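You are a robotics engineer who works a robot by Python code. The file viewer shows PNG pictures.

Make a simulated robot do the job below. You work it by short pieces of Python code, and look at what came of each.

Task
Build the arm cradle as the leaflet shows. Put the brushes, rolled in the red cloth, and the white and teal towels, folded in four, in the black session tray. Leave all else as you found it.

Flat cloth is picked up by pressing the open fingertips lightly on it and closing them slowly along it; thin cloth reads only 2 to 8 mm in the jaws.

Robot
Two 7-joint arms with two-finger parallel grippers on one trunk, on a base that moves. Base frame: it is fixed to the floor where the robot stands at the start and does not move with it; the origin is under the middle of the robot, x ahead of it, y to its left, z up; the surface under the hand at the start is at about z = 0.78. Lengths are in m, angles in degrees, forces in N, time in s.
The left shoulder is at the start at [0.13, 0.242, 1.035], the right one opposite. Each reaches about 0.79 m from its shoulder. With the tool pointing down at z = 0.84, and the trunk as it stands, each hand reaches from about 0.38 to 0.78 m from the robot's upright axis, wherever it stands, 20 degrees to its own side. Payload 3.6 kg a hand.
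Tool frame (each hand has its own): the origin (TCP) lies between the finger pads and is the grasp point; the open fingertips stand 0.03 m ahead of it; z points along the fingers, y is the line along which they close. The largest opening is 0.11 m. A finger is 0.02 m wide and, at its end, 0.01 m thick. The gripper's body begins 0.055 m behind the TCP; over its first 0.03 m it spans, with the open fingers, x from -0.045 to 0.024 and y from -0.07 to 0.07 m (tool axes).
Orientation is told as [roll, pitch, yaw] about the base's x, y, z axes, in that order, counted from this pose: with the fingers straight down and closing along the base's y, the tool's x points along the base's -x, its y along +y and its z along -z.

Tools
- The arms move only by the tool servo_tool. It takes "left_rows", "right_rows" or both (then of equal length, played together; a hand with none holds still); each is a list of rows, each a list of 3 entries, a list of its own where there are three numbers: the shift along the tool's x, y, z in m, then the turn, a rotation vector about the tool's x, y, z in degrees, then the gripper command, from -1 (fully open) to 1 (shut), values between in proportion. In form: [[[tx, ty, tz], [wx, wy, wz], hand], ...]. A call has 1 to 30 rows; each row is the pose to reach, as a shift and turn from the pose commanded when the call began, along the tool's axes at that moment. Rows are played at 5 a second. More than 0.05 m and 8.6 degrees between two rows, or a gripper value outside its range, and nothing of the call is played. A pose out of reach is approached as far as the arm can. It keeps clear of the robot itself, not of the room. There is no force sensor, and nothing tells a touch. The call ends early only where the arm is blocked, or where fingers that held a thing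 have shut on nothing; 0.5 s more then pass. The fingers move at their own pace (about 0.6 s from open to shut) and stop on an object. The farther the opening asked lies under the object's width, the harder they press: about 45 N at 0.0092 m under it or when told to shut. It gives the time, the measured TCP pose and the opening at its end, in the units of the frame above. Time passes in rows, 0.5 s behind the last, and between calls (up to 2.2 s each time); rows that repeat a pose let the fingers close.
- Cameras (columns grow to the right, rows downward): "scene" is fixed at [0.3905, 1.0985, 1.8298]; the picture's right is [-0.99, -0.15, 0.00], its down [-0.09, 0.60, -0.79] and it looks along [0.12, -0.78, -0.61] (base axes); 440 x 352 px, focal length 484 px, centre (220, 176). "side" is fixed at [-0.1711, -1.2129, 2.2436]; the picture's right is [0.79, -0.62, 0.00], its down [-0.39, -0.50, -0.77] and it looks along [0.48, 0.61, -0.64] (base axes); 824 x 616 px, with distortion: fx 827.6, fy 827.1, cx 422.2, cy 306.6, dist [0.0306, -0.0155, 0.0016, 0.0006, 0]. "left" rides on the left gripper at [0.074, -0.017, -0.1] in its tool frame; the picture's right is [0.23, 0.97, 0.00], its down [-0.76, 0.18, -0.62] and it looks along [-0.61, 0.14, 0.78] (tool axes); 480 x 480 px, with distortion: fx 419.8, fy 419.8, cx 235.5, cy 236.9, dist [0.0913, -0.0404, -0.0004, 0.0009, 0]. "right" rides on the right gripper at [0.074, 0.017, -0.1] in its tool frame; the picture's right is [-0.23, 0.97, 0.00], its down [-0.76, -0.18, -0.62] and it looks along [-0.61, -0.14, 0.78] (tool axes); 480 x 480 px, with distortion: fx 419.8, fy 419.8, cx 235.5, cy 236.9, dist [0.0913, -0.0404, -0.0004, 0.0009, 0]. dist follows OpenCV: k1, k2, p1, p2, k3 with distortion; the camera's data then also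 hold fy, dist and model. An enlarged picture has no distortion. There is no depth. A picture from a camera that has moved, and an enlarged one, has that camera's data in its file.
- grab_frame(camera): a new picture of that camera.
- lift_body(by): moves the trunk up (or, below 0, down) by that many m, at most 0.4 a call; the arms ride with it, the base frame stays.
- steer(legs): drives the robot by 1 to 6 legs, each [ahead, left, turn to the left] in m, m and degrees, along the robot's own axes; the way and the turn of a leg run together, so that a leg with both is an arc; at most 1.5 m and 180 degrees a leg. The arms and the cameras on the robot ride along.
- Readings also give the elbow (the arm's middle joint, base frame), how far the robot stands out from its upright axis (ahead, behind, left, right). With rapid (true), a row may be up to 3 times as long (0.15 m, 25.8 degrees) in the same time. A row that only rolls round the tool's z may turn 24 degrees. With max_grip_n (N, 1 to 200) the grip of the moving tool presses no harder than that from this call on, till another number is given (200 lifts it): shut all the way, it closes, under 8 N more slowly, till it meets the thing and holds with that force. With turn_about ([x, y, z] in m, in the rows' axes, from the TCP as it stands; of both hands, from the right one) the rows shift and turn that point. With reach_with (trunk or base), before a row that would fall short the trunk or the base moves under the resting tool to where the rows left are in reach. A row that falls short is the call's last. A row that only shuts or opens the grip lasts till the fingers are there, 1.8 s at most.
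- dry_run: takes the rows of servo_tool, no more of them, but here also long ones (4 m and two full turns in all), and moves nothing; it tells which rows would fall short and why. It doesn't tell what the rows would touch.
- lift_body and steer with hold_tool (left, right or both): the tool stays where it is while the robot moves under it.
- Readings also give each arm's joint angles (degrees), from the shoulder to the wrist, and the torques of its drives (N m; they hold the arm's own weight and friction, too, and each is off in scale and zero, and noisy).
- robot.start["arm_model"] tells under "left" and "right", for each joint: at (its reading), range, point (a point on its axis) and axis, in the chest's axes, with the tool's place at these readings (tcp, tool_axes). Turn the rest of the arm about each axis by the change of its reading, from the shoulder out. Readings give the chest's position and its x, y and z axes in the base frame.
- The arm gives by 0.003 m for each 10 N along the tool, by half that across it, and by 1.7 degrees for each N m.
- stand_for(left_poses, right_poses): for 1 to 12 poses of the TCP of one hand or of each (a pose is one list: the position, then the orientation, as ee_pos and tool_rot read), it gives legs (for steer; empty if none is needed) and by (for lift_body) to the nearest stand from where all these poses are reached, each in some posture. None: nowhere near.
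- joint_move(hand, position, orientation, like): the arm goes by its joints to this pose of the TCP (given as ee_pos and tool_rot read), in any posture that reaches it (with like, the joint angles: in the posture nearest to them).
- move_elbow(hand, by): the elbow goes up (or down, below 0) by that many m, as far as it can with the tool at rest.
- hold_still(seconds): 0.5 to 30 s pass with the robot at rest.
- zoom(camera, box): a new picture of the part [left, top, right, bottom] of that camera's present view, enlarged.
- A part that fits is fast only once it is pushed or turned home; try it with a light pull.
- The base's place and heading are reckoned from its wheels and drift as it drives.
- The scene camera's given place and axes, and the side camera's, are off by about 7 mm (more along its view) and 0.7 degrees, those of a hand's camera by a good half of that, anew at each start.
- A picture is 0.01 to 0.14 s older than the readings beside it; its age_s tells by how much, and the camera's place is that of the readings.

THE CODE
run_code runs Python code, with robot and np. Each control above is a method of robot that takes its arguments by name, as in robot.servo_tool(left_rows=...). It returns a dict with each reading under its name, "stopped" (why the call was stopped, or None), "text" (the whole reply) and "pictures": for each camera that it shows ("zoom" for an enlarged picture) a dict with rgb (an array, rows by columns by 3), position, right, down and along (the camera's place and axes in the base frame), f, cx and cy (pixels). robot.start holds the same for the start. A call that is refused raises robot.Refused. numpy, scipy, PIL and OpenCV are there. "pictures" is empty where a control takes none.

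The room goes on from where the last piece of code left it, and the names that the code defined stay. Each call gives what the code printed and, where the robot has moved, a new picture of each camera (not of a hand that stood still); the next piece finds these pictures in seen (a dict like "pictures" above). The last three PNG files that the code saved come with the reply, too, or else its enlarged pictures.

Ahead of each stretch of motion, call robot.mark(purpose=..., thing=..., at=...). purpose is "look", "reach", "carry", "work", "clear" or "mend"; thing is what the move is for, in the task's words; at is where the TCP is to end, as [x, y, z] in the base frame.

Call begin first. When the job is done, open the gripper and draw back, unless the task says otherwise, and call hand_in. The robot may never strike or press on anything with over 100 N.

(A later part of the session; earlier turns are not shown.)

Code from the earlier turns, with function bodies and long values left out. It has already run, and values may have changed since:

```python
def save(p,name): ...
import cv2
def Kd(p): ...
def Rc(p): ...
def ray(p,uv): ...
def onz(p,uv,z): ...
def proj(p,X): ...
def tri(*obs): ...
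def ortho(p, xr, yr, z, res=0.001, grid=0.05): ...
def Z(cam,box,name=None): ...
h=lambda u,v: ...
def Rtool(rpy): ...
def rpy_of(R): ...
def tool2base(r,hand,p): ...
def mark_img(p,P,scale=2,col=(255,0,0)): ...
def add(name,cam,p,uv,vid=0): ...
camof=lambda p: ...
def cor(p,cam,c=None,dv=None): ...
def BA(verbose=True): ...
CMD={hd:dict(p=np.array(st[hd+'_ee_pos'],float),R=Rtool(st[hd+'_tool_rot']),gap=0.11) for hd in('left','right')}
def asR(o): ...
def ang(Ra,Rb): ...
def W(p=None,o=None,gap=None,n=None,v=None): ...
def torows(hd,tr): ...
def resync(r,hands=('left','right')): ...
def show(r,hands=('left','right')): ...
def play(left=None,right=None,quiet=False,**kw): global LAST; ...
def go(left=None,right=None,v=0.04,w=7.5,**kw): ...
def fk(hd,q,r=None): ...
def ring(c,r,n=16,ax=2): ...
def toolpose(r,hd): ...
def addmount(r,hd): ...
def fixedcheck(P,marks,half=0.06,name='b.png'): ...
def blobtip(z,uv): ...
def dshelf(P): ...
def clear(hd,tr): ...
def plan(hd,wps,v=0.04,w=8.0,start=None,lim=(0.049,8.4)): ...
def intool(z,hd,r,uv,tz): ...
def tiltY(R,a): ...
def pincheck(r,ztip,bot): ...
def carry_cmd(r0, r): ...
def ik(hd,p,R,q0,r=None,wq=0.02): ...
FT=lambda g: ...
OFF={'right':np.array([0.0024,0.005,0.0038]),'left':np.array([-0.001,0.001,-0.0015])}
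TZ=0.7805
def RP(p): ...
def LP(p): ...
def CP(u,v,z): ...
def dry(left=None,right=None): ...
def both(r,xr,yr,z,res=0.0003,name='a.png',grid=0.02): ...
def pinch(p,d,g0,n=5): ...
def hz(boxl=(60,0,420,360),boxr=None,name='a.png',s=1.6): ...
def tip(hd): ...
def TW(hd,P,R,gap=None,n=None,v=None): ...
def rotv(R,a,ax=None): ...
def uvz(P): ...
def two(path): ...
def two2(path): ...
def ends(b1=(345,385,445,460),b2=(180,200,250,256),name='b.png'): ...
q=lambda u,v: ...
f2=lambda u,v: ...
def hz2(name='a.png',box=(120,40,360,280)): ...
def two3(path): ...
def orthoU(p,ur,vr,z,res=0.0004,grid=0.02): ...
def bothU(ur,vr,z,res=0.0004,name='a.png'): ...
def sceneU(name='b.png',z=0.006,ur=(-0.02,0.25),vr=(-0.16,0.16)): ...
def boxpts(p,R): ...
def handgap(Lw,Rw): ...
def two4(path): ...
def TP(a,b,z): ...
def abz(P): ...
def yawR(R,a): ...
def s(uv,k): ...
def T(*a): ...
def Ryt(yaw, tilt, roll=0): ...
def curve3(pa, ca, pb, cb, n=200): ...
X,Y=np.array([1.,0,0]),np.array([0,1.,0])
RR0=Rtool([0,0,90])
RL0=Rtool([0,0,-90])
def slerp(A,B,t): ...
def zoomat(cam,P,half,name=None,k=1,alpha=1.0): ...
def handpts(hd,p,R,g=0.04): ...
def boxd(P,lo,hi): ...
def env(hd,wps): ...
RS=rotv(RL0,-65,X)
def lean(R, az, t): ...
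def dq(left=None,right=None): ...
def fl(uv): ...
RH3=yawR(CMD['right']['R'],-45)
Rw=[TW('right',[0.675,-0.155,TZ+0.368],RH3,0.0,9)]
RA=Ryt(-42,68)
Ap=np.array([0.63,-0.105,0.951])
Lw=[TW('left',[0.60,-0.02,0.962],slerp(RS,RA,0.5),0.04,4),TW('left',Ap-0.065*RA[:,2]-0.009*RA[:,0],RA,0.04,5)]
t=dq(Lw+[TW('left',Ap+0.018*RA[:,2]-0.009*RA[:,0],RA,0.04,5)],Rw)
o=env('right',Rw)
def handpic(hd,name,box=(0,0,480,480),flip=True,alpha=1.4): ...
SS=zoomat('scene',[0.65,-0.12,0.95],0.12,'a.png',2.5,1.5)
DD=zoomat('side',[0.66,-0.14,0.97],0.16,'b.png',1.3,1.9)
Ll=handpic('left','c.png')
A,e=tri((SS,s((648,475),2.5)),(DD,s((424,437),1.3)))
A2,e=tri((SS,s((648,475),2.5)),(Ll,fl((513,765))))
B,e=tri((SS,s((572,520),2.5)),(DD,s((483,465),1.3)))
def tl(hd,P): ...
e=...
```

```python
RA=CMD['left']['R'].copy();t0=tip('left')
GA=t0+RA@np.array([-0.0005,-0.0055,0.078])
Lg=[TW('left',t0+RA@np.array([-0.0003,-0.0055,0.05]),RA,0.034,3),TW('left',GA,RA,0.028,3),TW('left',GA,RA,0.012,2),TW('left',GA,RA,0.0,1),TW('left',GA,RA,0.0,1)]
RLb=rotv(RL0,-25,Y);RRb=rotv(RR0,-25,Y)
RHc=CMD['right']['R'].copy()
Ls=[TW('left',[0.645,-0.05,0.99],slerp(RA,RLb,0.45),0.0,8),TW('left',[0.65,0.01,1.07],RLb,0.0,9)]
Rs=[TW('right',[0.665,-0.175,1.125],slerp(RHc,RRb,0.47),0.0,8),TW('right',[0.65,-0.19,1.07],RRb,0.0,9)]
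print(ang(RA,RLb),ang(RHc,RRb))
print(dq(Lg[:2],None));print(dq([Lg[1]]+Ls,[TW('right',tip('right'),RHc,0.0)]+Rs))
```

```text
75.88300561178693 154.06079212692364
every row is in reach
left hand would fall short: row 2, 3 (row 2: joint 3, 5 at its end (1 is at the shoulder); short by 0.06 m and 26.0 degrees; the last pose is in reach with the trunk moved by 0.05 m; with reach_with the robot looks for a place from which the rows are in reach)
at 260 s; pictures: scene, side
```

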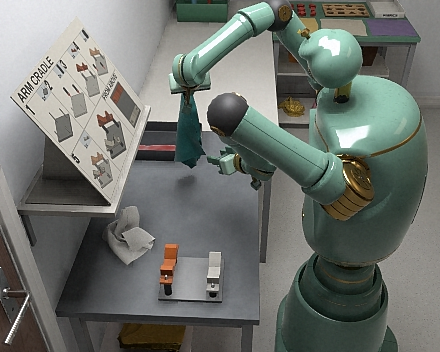

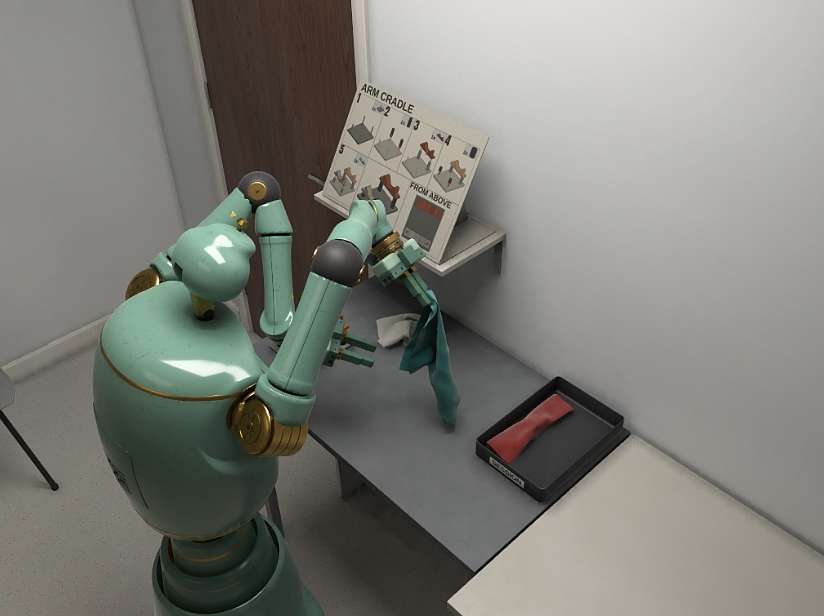

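```python
r=go(Lg,None)
SS=zoomat('scene',[0.65,-0.12,0.95],0.10,'a.png',2.5,1.5);DD=zoomat('side',[0.64,-0.12,0.96],0.10,'b.png',1.3,1.9);Ll=handpic('left','c.png',(100,40,380,320))
```

```text
left pos [0.6165, -0.1021, 0.9677] err mm [ 0.2 -0.2  0. ] rot [-0.2, -68.2, -41.7] gap 0.0017 
   q [139.1, -15.9, -141.8, 120.7, 163.8, 69.3, -41.9] tq [11.22, 4.97, 3.57, -2.97, -0.16, 0.46, 0.14] elb [0.4848, 0.139, 1.3007]
t 262.9 chest [0.2198, -0.0003, 1.1407] base [0.1508, 0.001, 0.3] stopped None
at 263 s; pictures: scene, left, side, a.png, b.png, c.png
```

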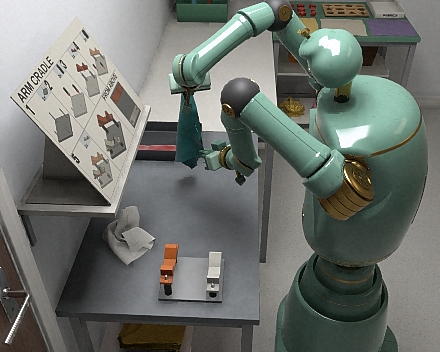

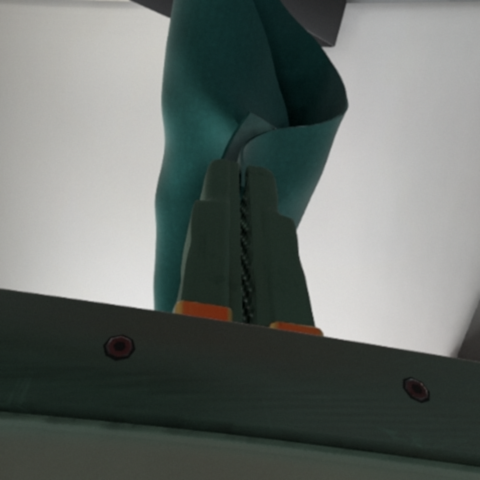

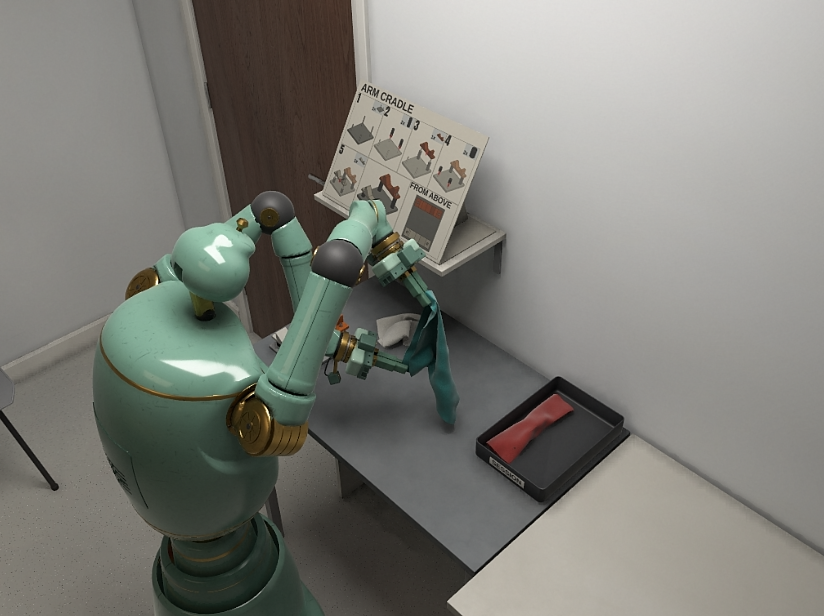

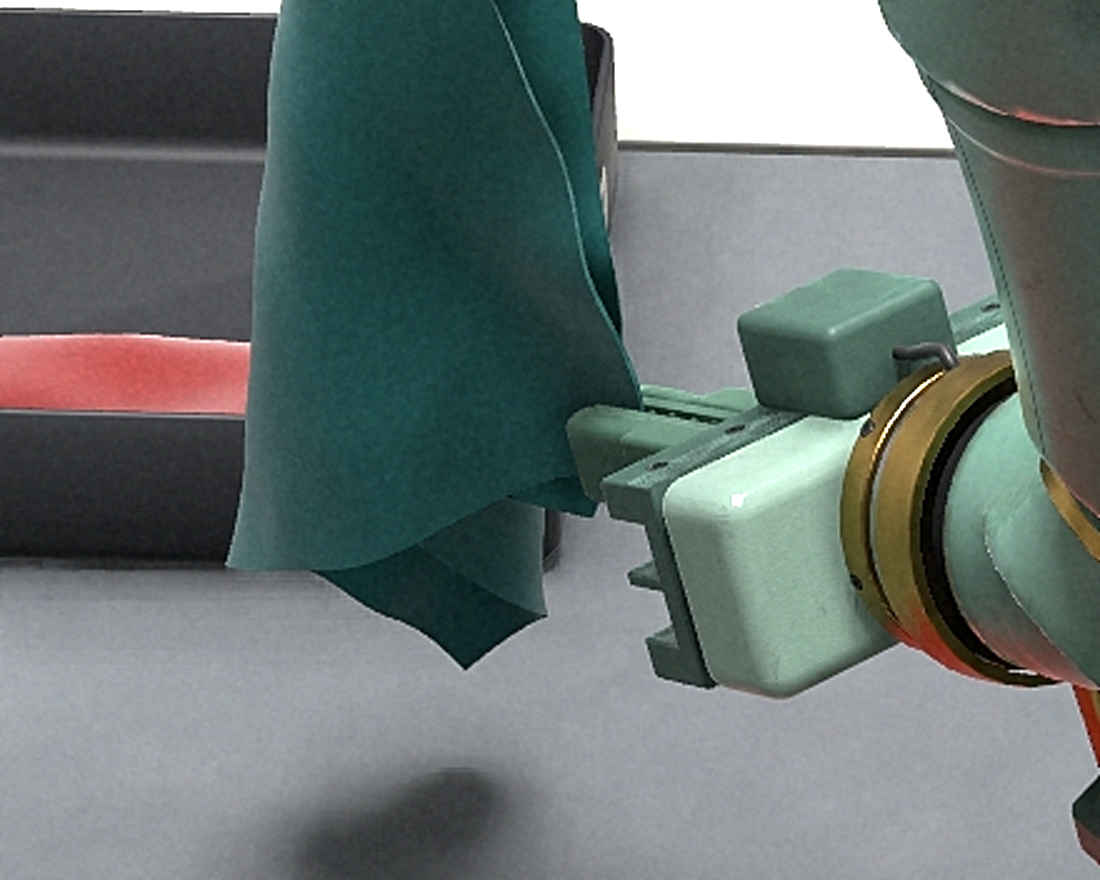

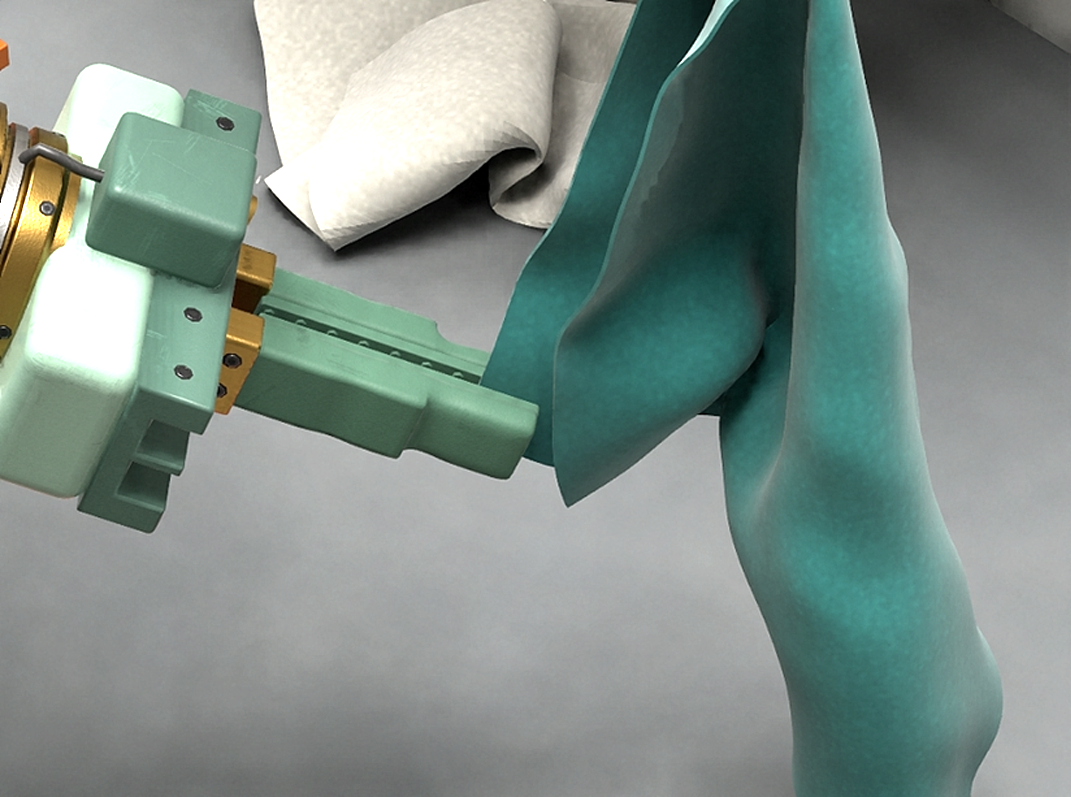

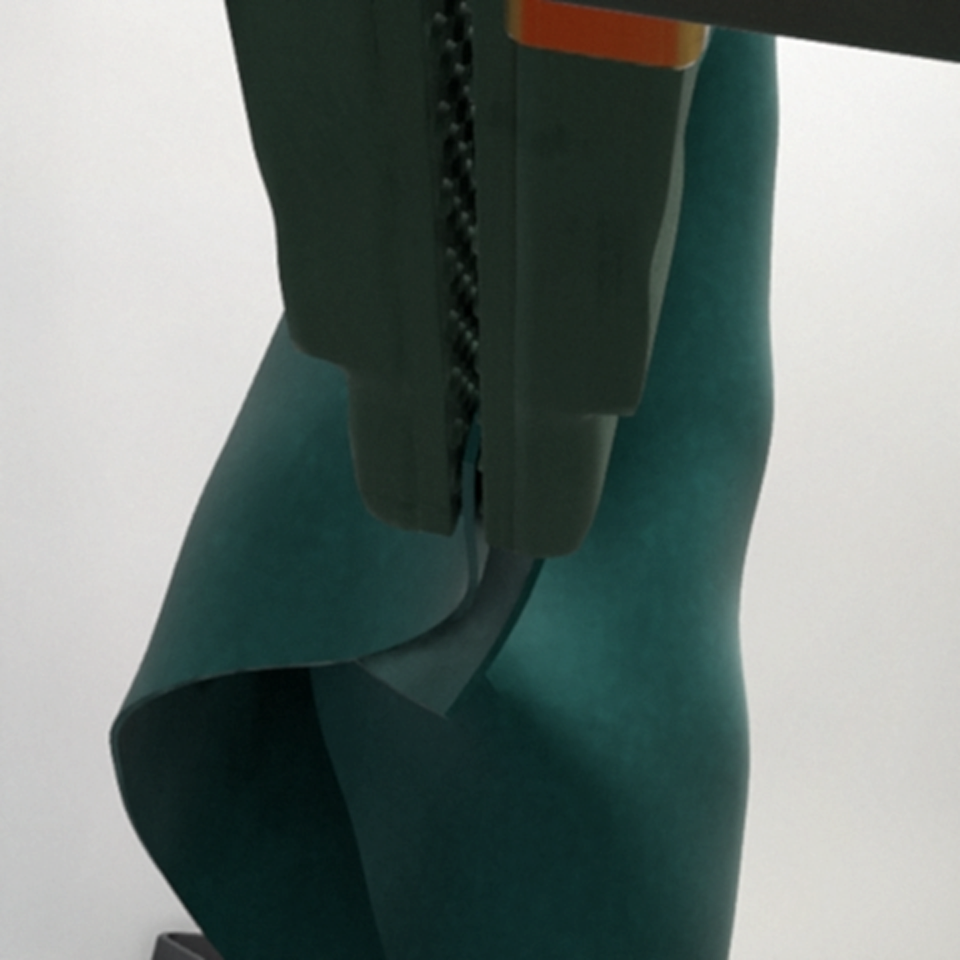

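```python
def seps(Lw,Rw):
    a=plan('left',Lw);b=plan('right',Rw);n=max(len(a),len(b));a+=[a[-1]]*(n-len(a));b+=[b[-1]]*(n-len(b))
    return np.round([np.linalg.norm(x[0]+0.03*x[1][:,2]+OFF['left']-y[0]-0.03*y[1][:,2]-OFF['right']) for x,y in zip(a,b)],3)
def dfull(Lw,Rw):
    a={}
    for hd,w in(('left',Lw),('right',Rw)):
        if w: a[hd+'_rows']=torows(hd,plan(hd,w))
    n=max(len(t) for t in a.values())
    for t in a.values(): t+=[t[-1]]*(n-len(t))
    if n>30:
        idx=np.round(np.linspace(0,n-1,30)).astype(int);a={k:[v[i] for i in idx] for k,v in a.items()}
    return robot.dry_run(**a)['text']
opts={}
for nm,(h,tl_,p1) in {'a':(-85,66,[0.65,-0.06,0.965]),'b':(-95,66,[0.64,-0.05,0.965]),'c':(-80,72,[0.63,-0.04,0.98])}.items():
    R1=Ryt(h,tl_)
    Ls=[TW('left',p1,R1,0.0,7),TW('left',[0.65,-0.01,1.02],slerp(R1,RLb,0.5),0.0,6),TW('left',[0.65,0.01,1.07],RLb,0.0,6)]
    Rs=[TW('right',[0.67,-0.16,1.13],slerp(RHc,RRb,7/19),0.0,7),TW('right',[0.66,-0.18,1.105],slerp(RHc,RRb,13/19),0.0,6),TW('right',[0.65,-0.19,1.07],RRb,0.0,6)]
    opts[nm]=(Ls,Rs);print(nm,dfull(Ls,Rs)[:260],seps(Ls,Rs).max(),handgap(Ls,Rs).min())
```

```text
a every row is in reach 0.2 0.084
b every row is in reach 0.201 0.087
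c every row is in reach 0.2 0.087
at 263 s; pictures: scene, side
```

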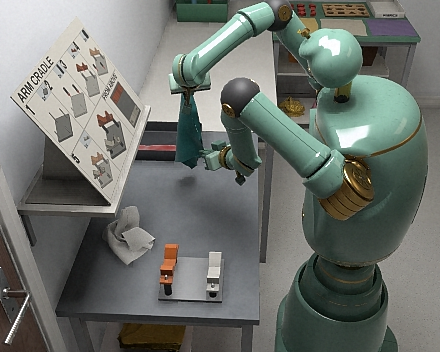

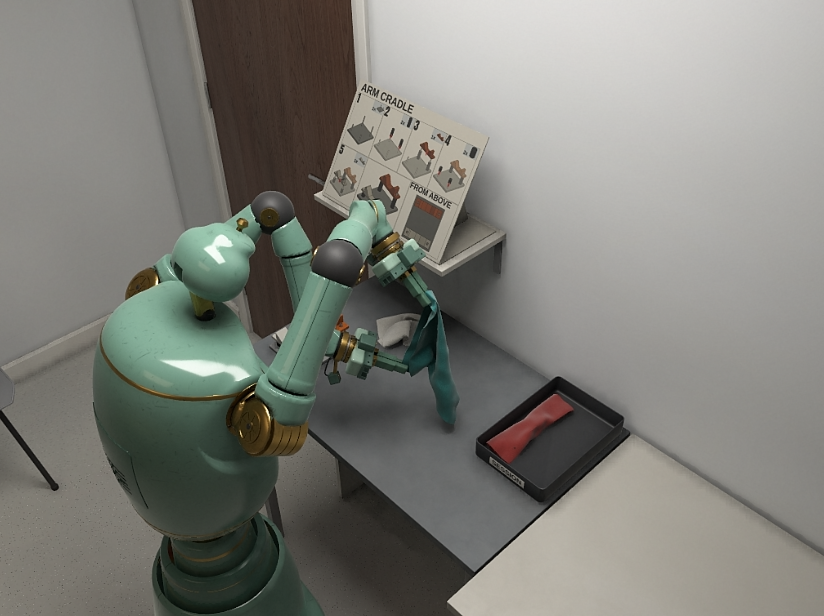

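```python
Ls,Rs=opts['a'];o=env('left',Ls);o2=env('right',Rs)
robot.mark(purpose='work',thing='teal towel',at=Ls[-1]['p'].round(3).tolist())
r=go(Ls,Rs)
```

```text
left min cradle 0.074 table 0.131 tray 0.223 shelf 0.062
right min cradle 0.314 table 0.285 tray 0.259 shelf 0.043
left pos [0.637, 0.0096, 1.0987] err mm [0.7 0.6 0. ] rot [24.8, 0.0, -89.9] gap 0.0017 
   q [148.0, 9.8, -116.4, 103.9, 129.1, -75.9, 16.3] tq [11.13, 3.15, 5.99, -4.5, -0.42, -0.06, 0.02] elb [0.4611, 0.269, 1.3559]
right pos [0.6365, -0.1947, 1.094] err mm [-0.8  0.3  0.1] rot [-25.2, -0.1, 89.9] gap 0.002 
   q [118.7, 49.3, -84.5, 121.5, 122.5, -112.7, 18.9] tq [11.32, -1.23, 8.01, -2.98, -0.51, -0.15, 0.05] elb [0.4529, -0.4601, 1.2079]
t 267.6 chest [0.22, 0.0, 1.1405] base [0.1508, 0.001, 0.3] stopped None
at 268 s; pictures: scene, right, left, side
```

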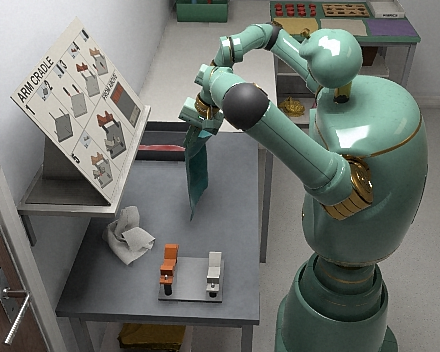

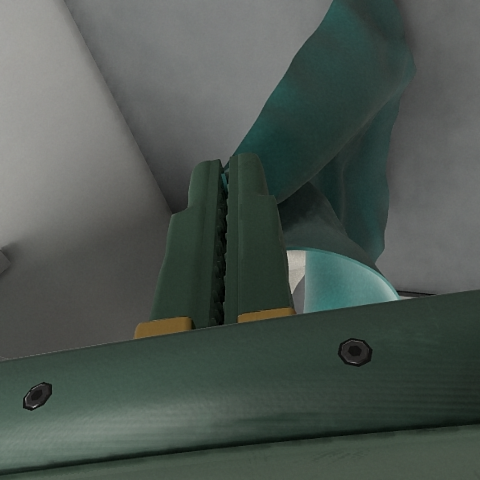

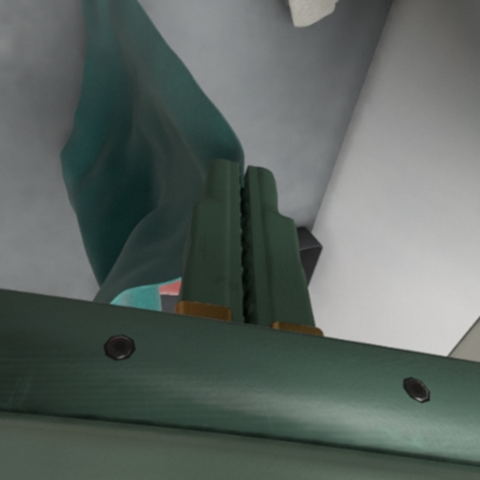

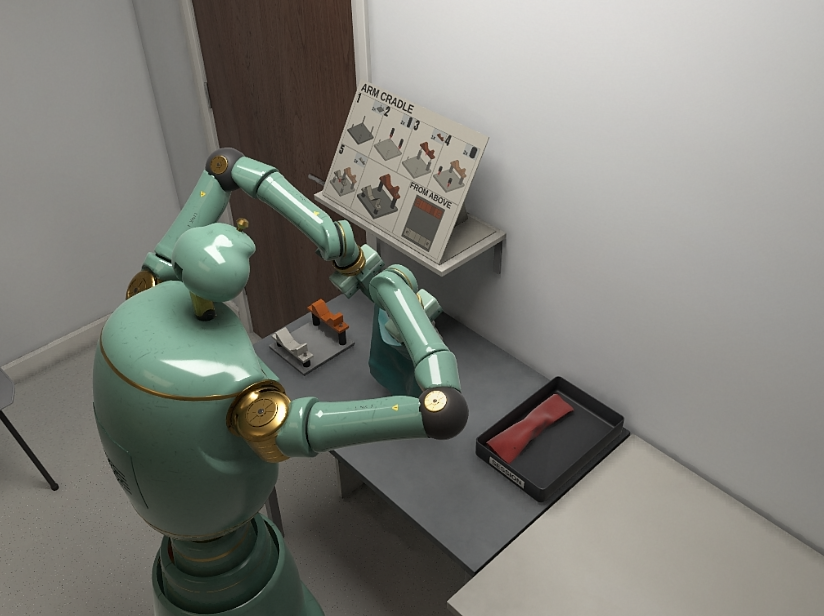

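```python
SS=zoomat('scene',[0.65,-0.09,0.95],0.19,'a.png',2.2,1.5);DD=zoomat('side',[0.65,-0.09,0.95],0.19,'b.png',1.2,1.9);zl,zr=hz((0,0,480,480),name='c.png',s=1.3)
```

```text
at 269 s; pictures: a.png, b.png, c.png
```

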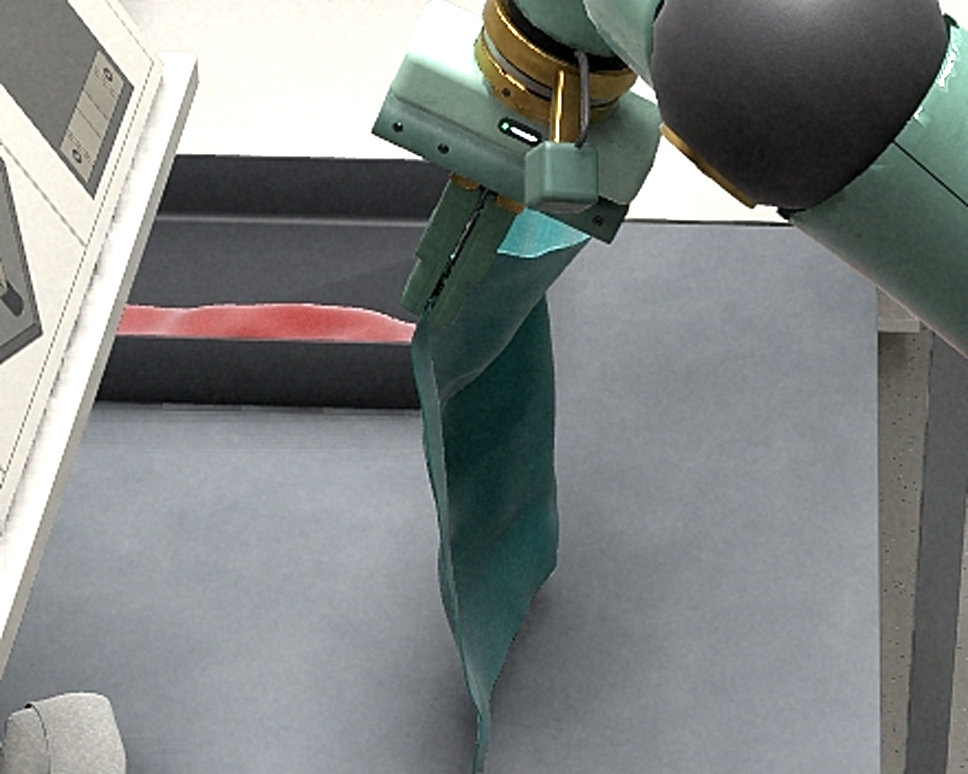

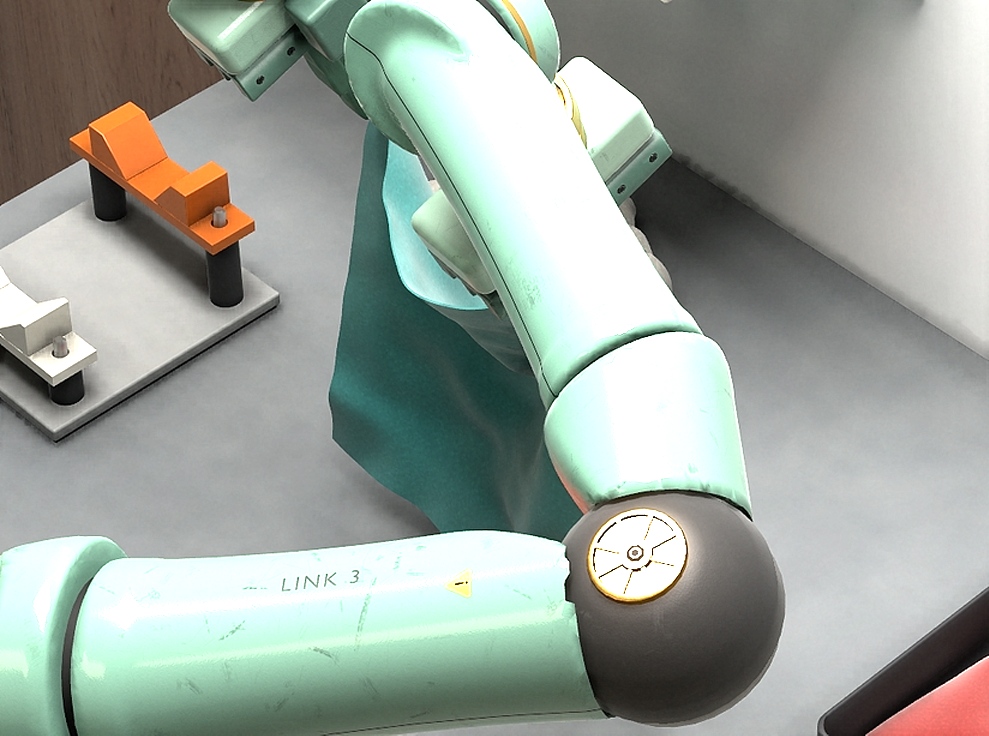

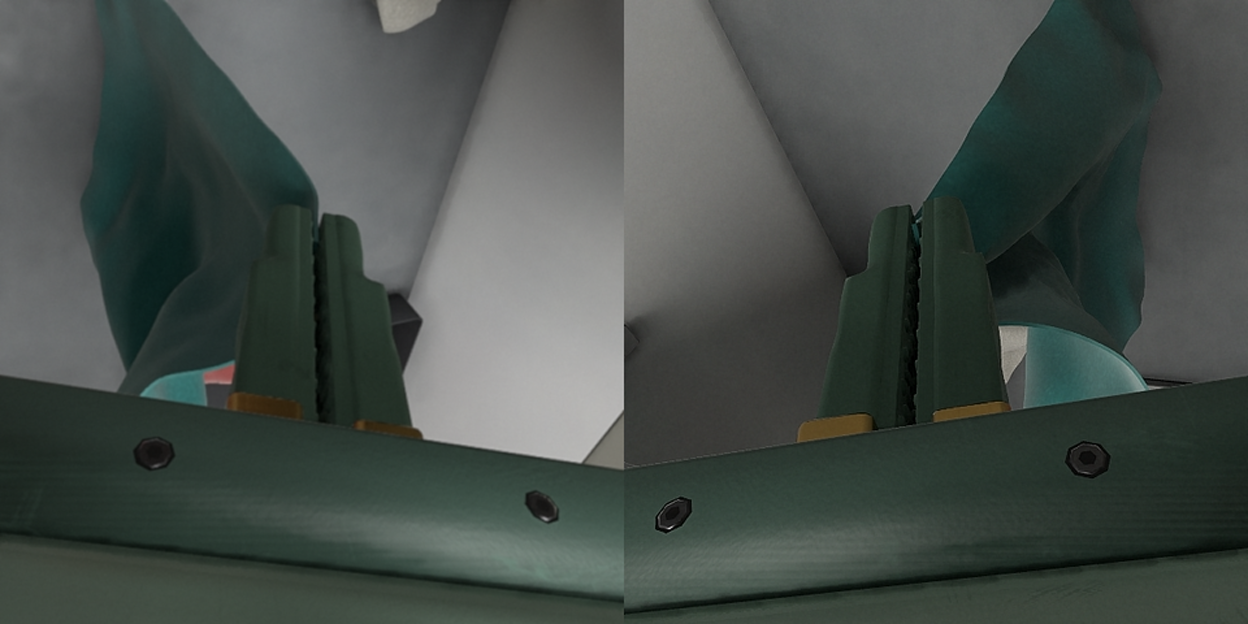

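```python
SS2=zoomat('scene',[0.64,-0.02,0.85],0.10,'a.png',2.2,1.5)
Rr=cor(zr,'right',dv=OFF['right']);Ll=cor(zl,'left',dv=OFF['left'])
top=[s(q,1.2) for q in[(388,140),(384,185),(390,230),(400,275),(425,298),(460,309),(490,308)]]
cb=[s((q[0]-624,q[1]),1.3) for q in[(1000,326),(1030,324),(1070,332),(1105,350),(1130,370),(1148,391)]]
for Pp,e in curve3(DD,top,Rr,cb): print(Pp.round(3),e)
```

```text
[ 0.604 -0.088  1.078] 0.0403
[ 0.606 -0.074  1.051] 0.0299
[ 0.606 -0.072  1.035] 0.0187
[ 0.604 -0.078  1.025] 0.0072
[0.867 0.282 0.62 ] 0.0001
[0.716 0.031 0.872] 0.0
[ 0.63  -0.115  1.024] 0.0005
at 269 s; pictures: a.png
```

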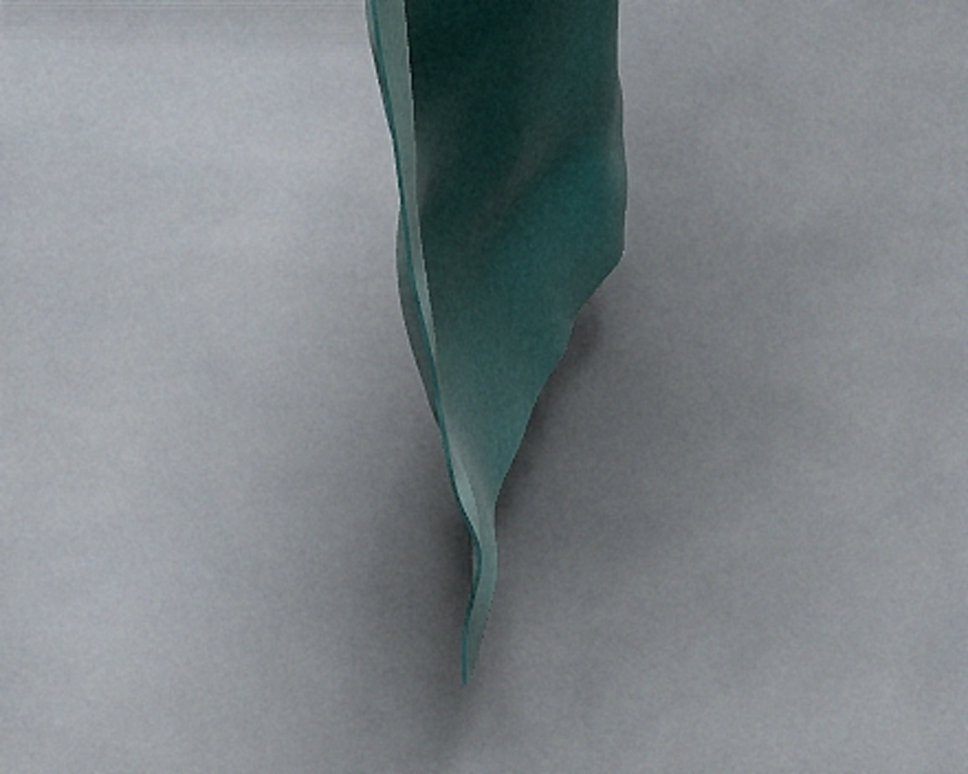

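```python
Pq,e=tri((SS2,s((465,686),2.2)),(DD,s((333,437),1.2)));print(Pq.round(4),e,np.linalg.norm(Pq-tip('left')))
Pq2,e=tri((SS2,s((624,255),2.2)),(Rr,s((1160-624,92),1.3)));print(Pq2.round(4),e)
Pq3,e=tri((SS2,s((624,255),2.2)),(Ll,s((82,203),1.3)));print(Pq3.round(4),e)
```

```text
[0.6353 0.046  0.8101] [0.0001, 0.0001] 0.2628202862522748
[ 0.6255 -0.1251  0.8145] [0.0015, 0.0015]
[ 0.6266 -0.1275  0.8122] [0.0021, 0.0021]
at 269 s; pictures: none, as the robot has not moved
```

```python
def twoX(path,yl,yr):
    L=[];Rr_=[]
    for q in path:
        x,z,a,g,n=q[:5];dl,dr=(q[5],q[6]) if len(q)>5 else (np.zeros(3),np.zeros(3))
        L.append(TW('left',np.array([x,yl,TZ+z])+dl,rotv(RL0,a,Y),g,n));Rr_.append(TW('right',np.array([x,yr,TZ+z])+dr,rotv(RR0,a,Y),g,n))
    return L,Rr_
YL,YR=0.028,-0.215
Lw,Rw=twoX([(0.685,0.283,-25,0,4),(0.665,0.258,-23,0,2),(0.585,0.19,-12,0,5)],YL,YR)
L2,R2=twoX([(0.49,0.11,10,0,5),(0.56,0.07,22,0,4),(0.635,0.012,32,0,4)],YL,YR)
t=dfull(Lw+L2,Rw+R2);print(t);o=env('left',Lw+L2);o=env('right',Rw+R2)
if 'every row' in t:
    robot.mark(purpose='work',thing='teal towel',at=L2[0]['p'].round(3).tolist())
    r=go(Lw,Rw)
    SS=zoomat('scene',[0.62,-0.09,0.86],0.16,'a.png',2.2,1.5);DD=zoomat('side',[0.62,-0.09,0.86],0.17,'b.png',1.2,1.9);zl,zr=hz((0,0,480,480),name='c.png',s=1.3)
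```

```text
every row is in reach
left min cradle 0.039 table 0.007 tray 0.273 shelf 0.049
right min cradle 0.330 table 0.007 tray 0.053 shelf 0.111
left pos [0.5776, 0.0273, 1.0012] err mm [-0.2  0.3 -0.1] rot [12.2, 0.1, -89.8] gap 0.0017 
   q [140.1, 11.3, -119.9, 115.2, 125.6, -68.9, 21.2] tq [10.89, 2.68, 6.13, -3.79, -0.02, -0.19, 0.04] elb [0.488, 0.2779, 1.3231]
right pos [0.5774, -0.2193, 0.9967] err mm [-1.4  0.7  0.2] rot [-11.9, 0.1, 89.9] gap 0.002 
   q [108.7, 56.9, -89.2, 130.8, 121.4, -108.9, 19.0] tq [10.36, -0.25, 7.4, -1.84, -0.32, -0.18, 0.06] elb [0.431, -0.487, 1.1648]
t 271.6 chest [0.219, -0.0005, 1.142] base [0.1508, 0.001, 0.3] stopped None
at 273 s; pictures: scene, right, left, side, a.png, b.png, c.png
```

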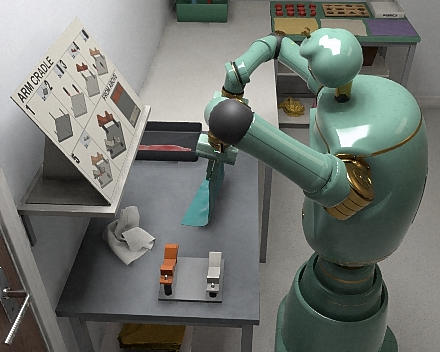

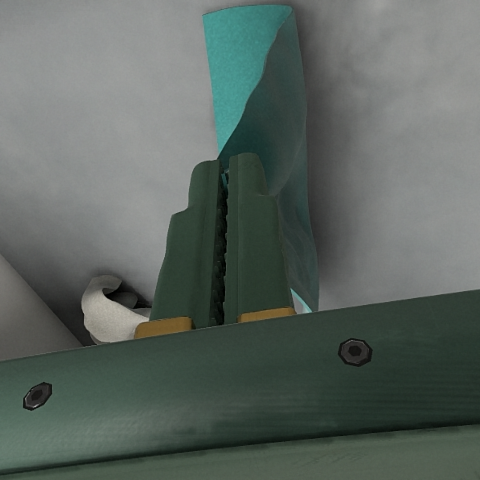

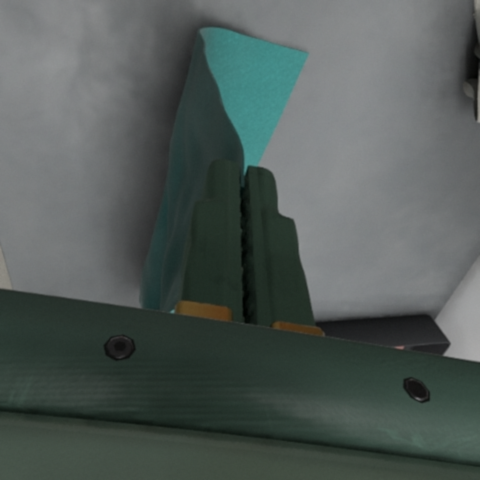

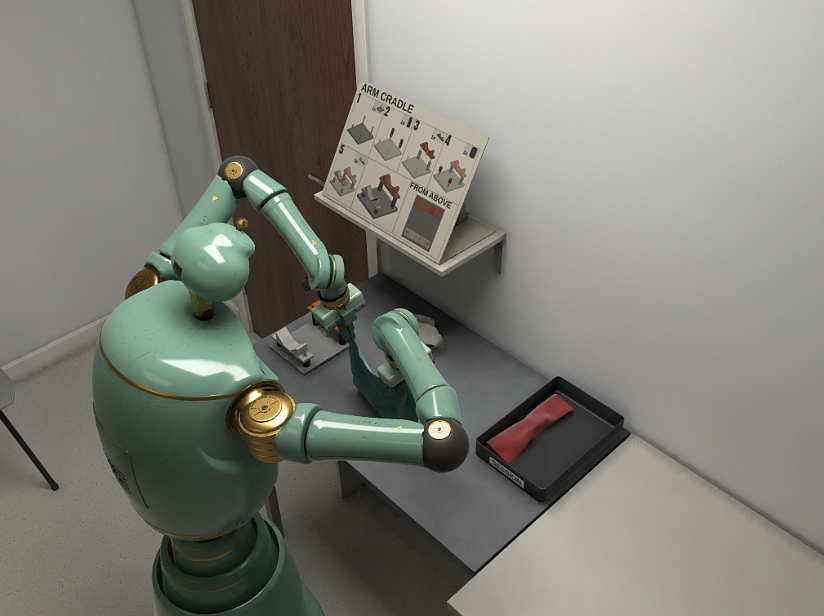

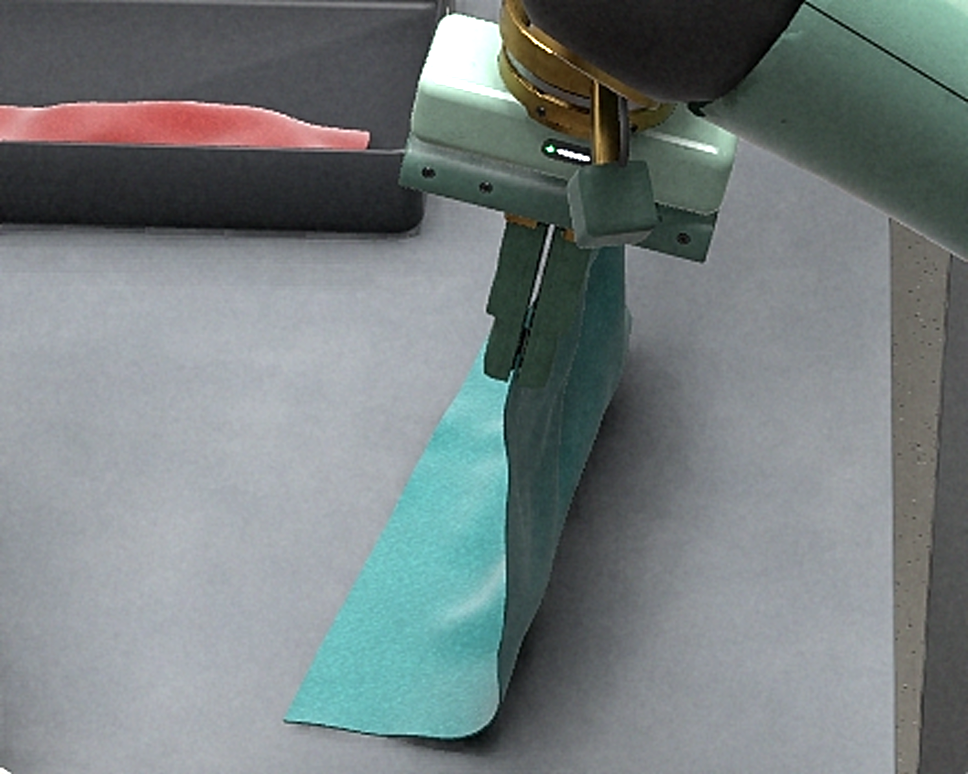

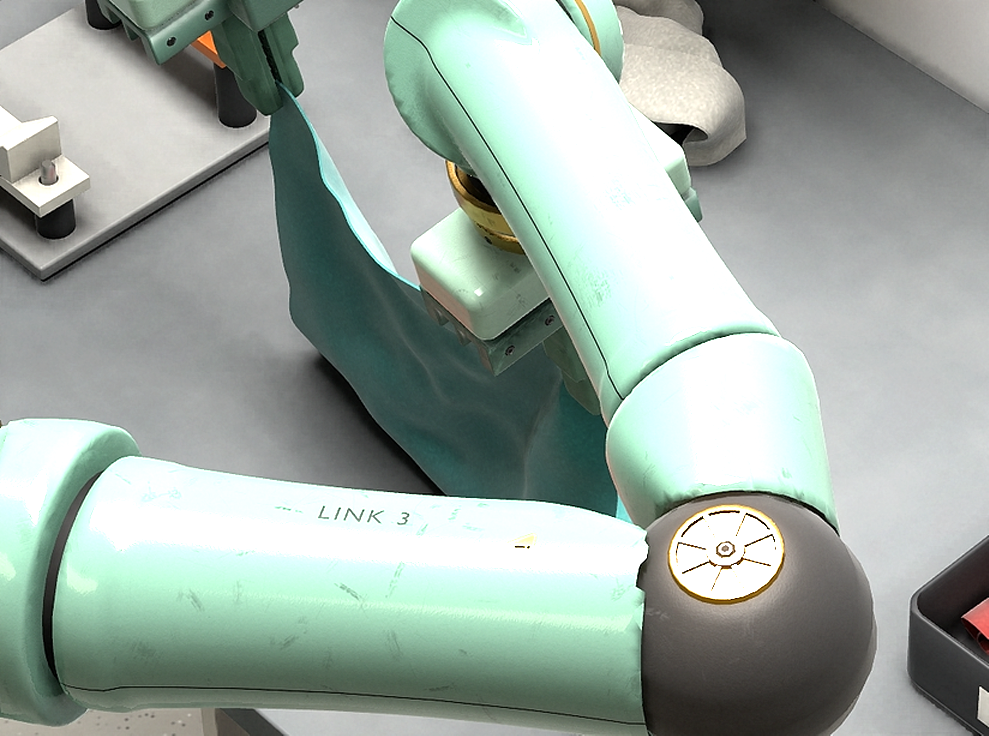

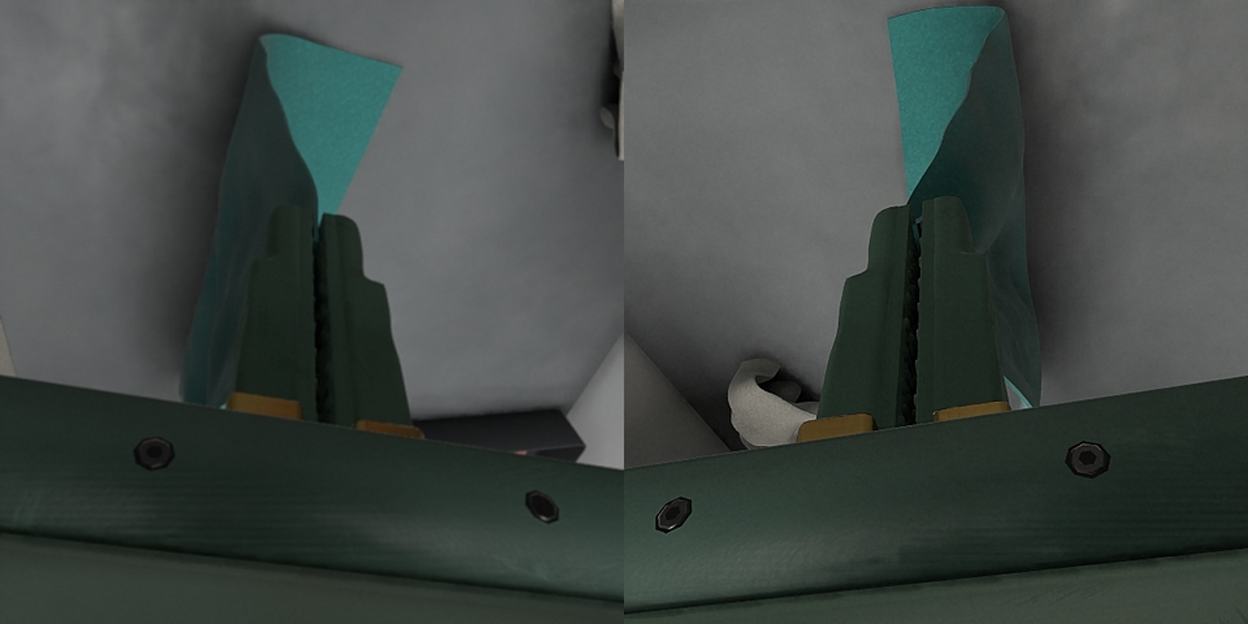

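```python
Rr=cor(zr,'right',dv=OFF['right']);Ll=cor(zl,'left',dv=OFF['left'])
cl=onz(Ll,s((402,68),1.3),TZ+0.002);cr=onz(Rr,s((888-624,18),1.3),TZ+0.002);print(cl.round(4),cr.round(4),np.linalg.norm(cl-cr),onz(SS,s((285,720),2.2),TZ+0.002).round(4))
YL,YR=0.031,-0.217
Lw,Rw=twoX([(0.495,0.105,8,0,5)],YL,YR)
r=go(Lw,Rw)
SS=zoomat('scene',[0.60,-0.09,0.82],0.16,'a.png',2.2,1.5);zl,zr=hz((0,0,480,480),name='c.png',s=1.3)
DD=zoomat('side',[0.60,-0.09,0.80],0.19)
save(np.hstack([ortho(SS,(0.45,0.72),(-0.28,0.09),TZ+0.002,0.0006,0.02),ortho(DD,(0.45,0.72),(-0.28,0.09),TZ+0.002,0.0006,0.02)]),'b.png')
```

```text
[0.6846 0.0342 0.7825] [ 0.6435 -0.2326  0.7825] 0.269972796345047 [0.683  0.0347 0.7825]
left pos [0.4982, 0.0304, 0.9169] err mm [0.  0.4 0.2] rot [-8.1, -0.1, -90.1] gap 0.0017 
   q [127.8, 10.3, -122.1, 118.7, 130.7, -64.1, 18.2] tq [12.04, 1.66, 6.41, -2.14, 0.27, -0.07, 0.09] elb [0.5231, 0.2729, 1.264]
right pos [0.4983, -0.222, 0.912] err mm [-0.9  0.   0.1] rot [7.9, 0.1, 90.0] gap 0.002 
   q [99.0, 58.5, -96.0, 134.1, 124.9, -105.7, 18.9] tq [9.09, 1.24, 7.12, -0.25, -0.13, 0.05, 0.1] elb [0.4259, -0.4929, 1.128]
t 274.1 chest [0.2195, -0.0003, 1.141] base [0.1508, 0.001, 0.3] stopped None
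at 274 s; pictures: scene, right, left, side, a.png, c.png, b.png
```

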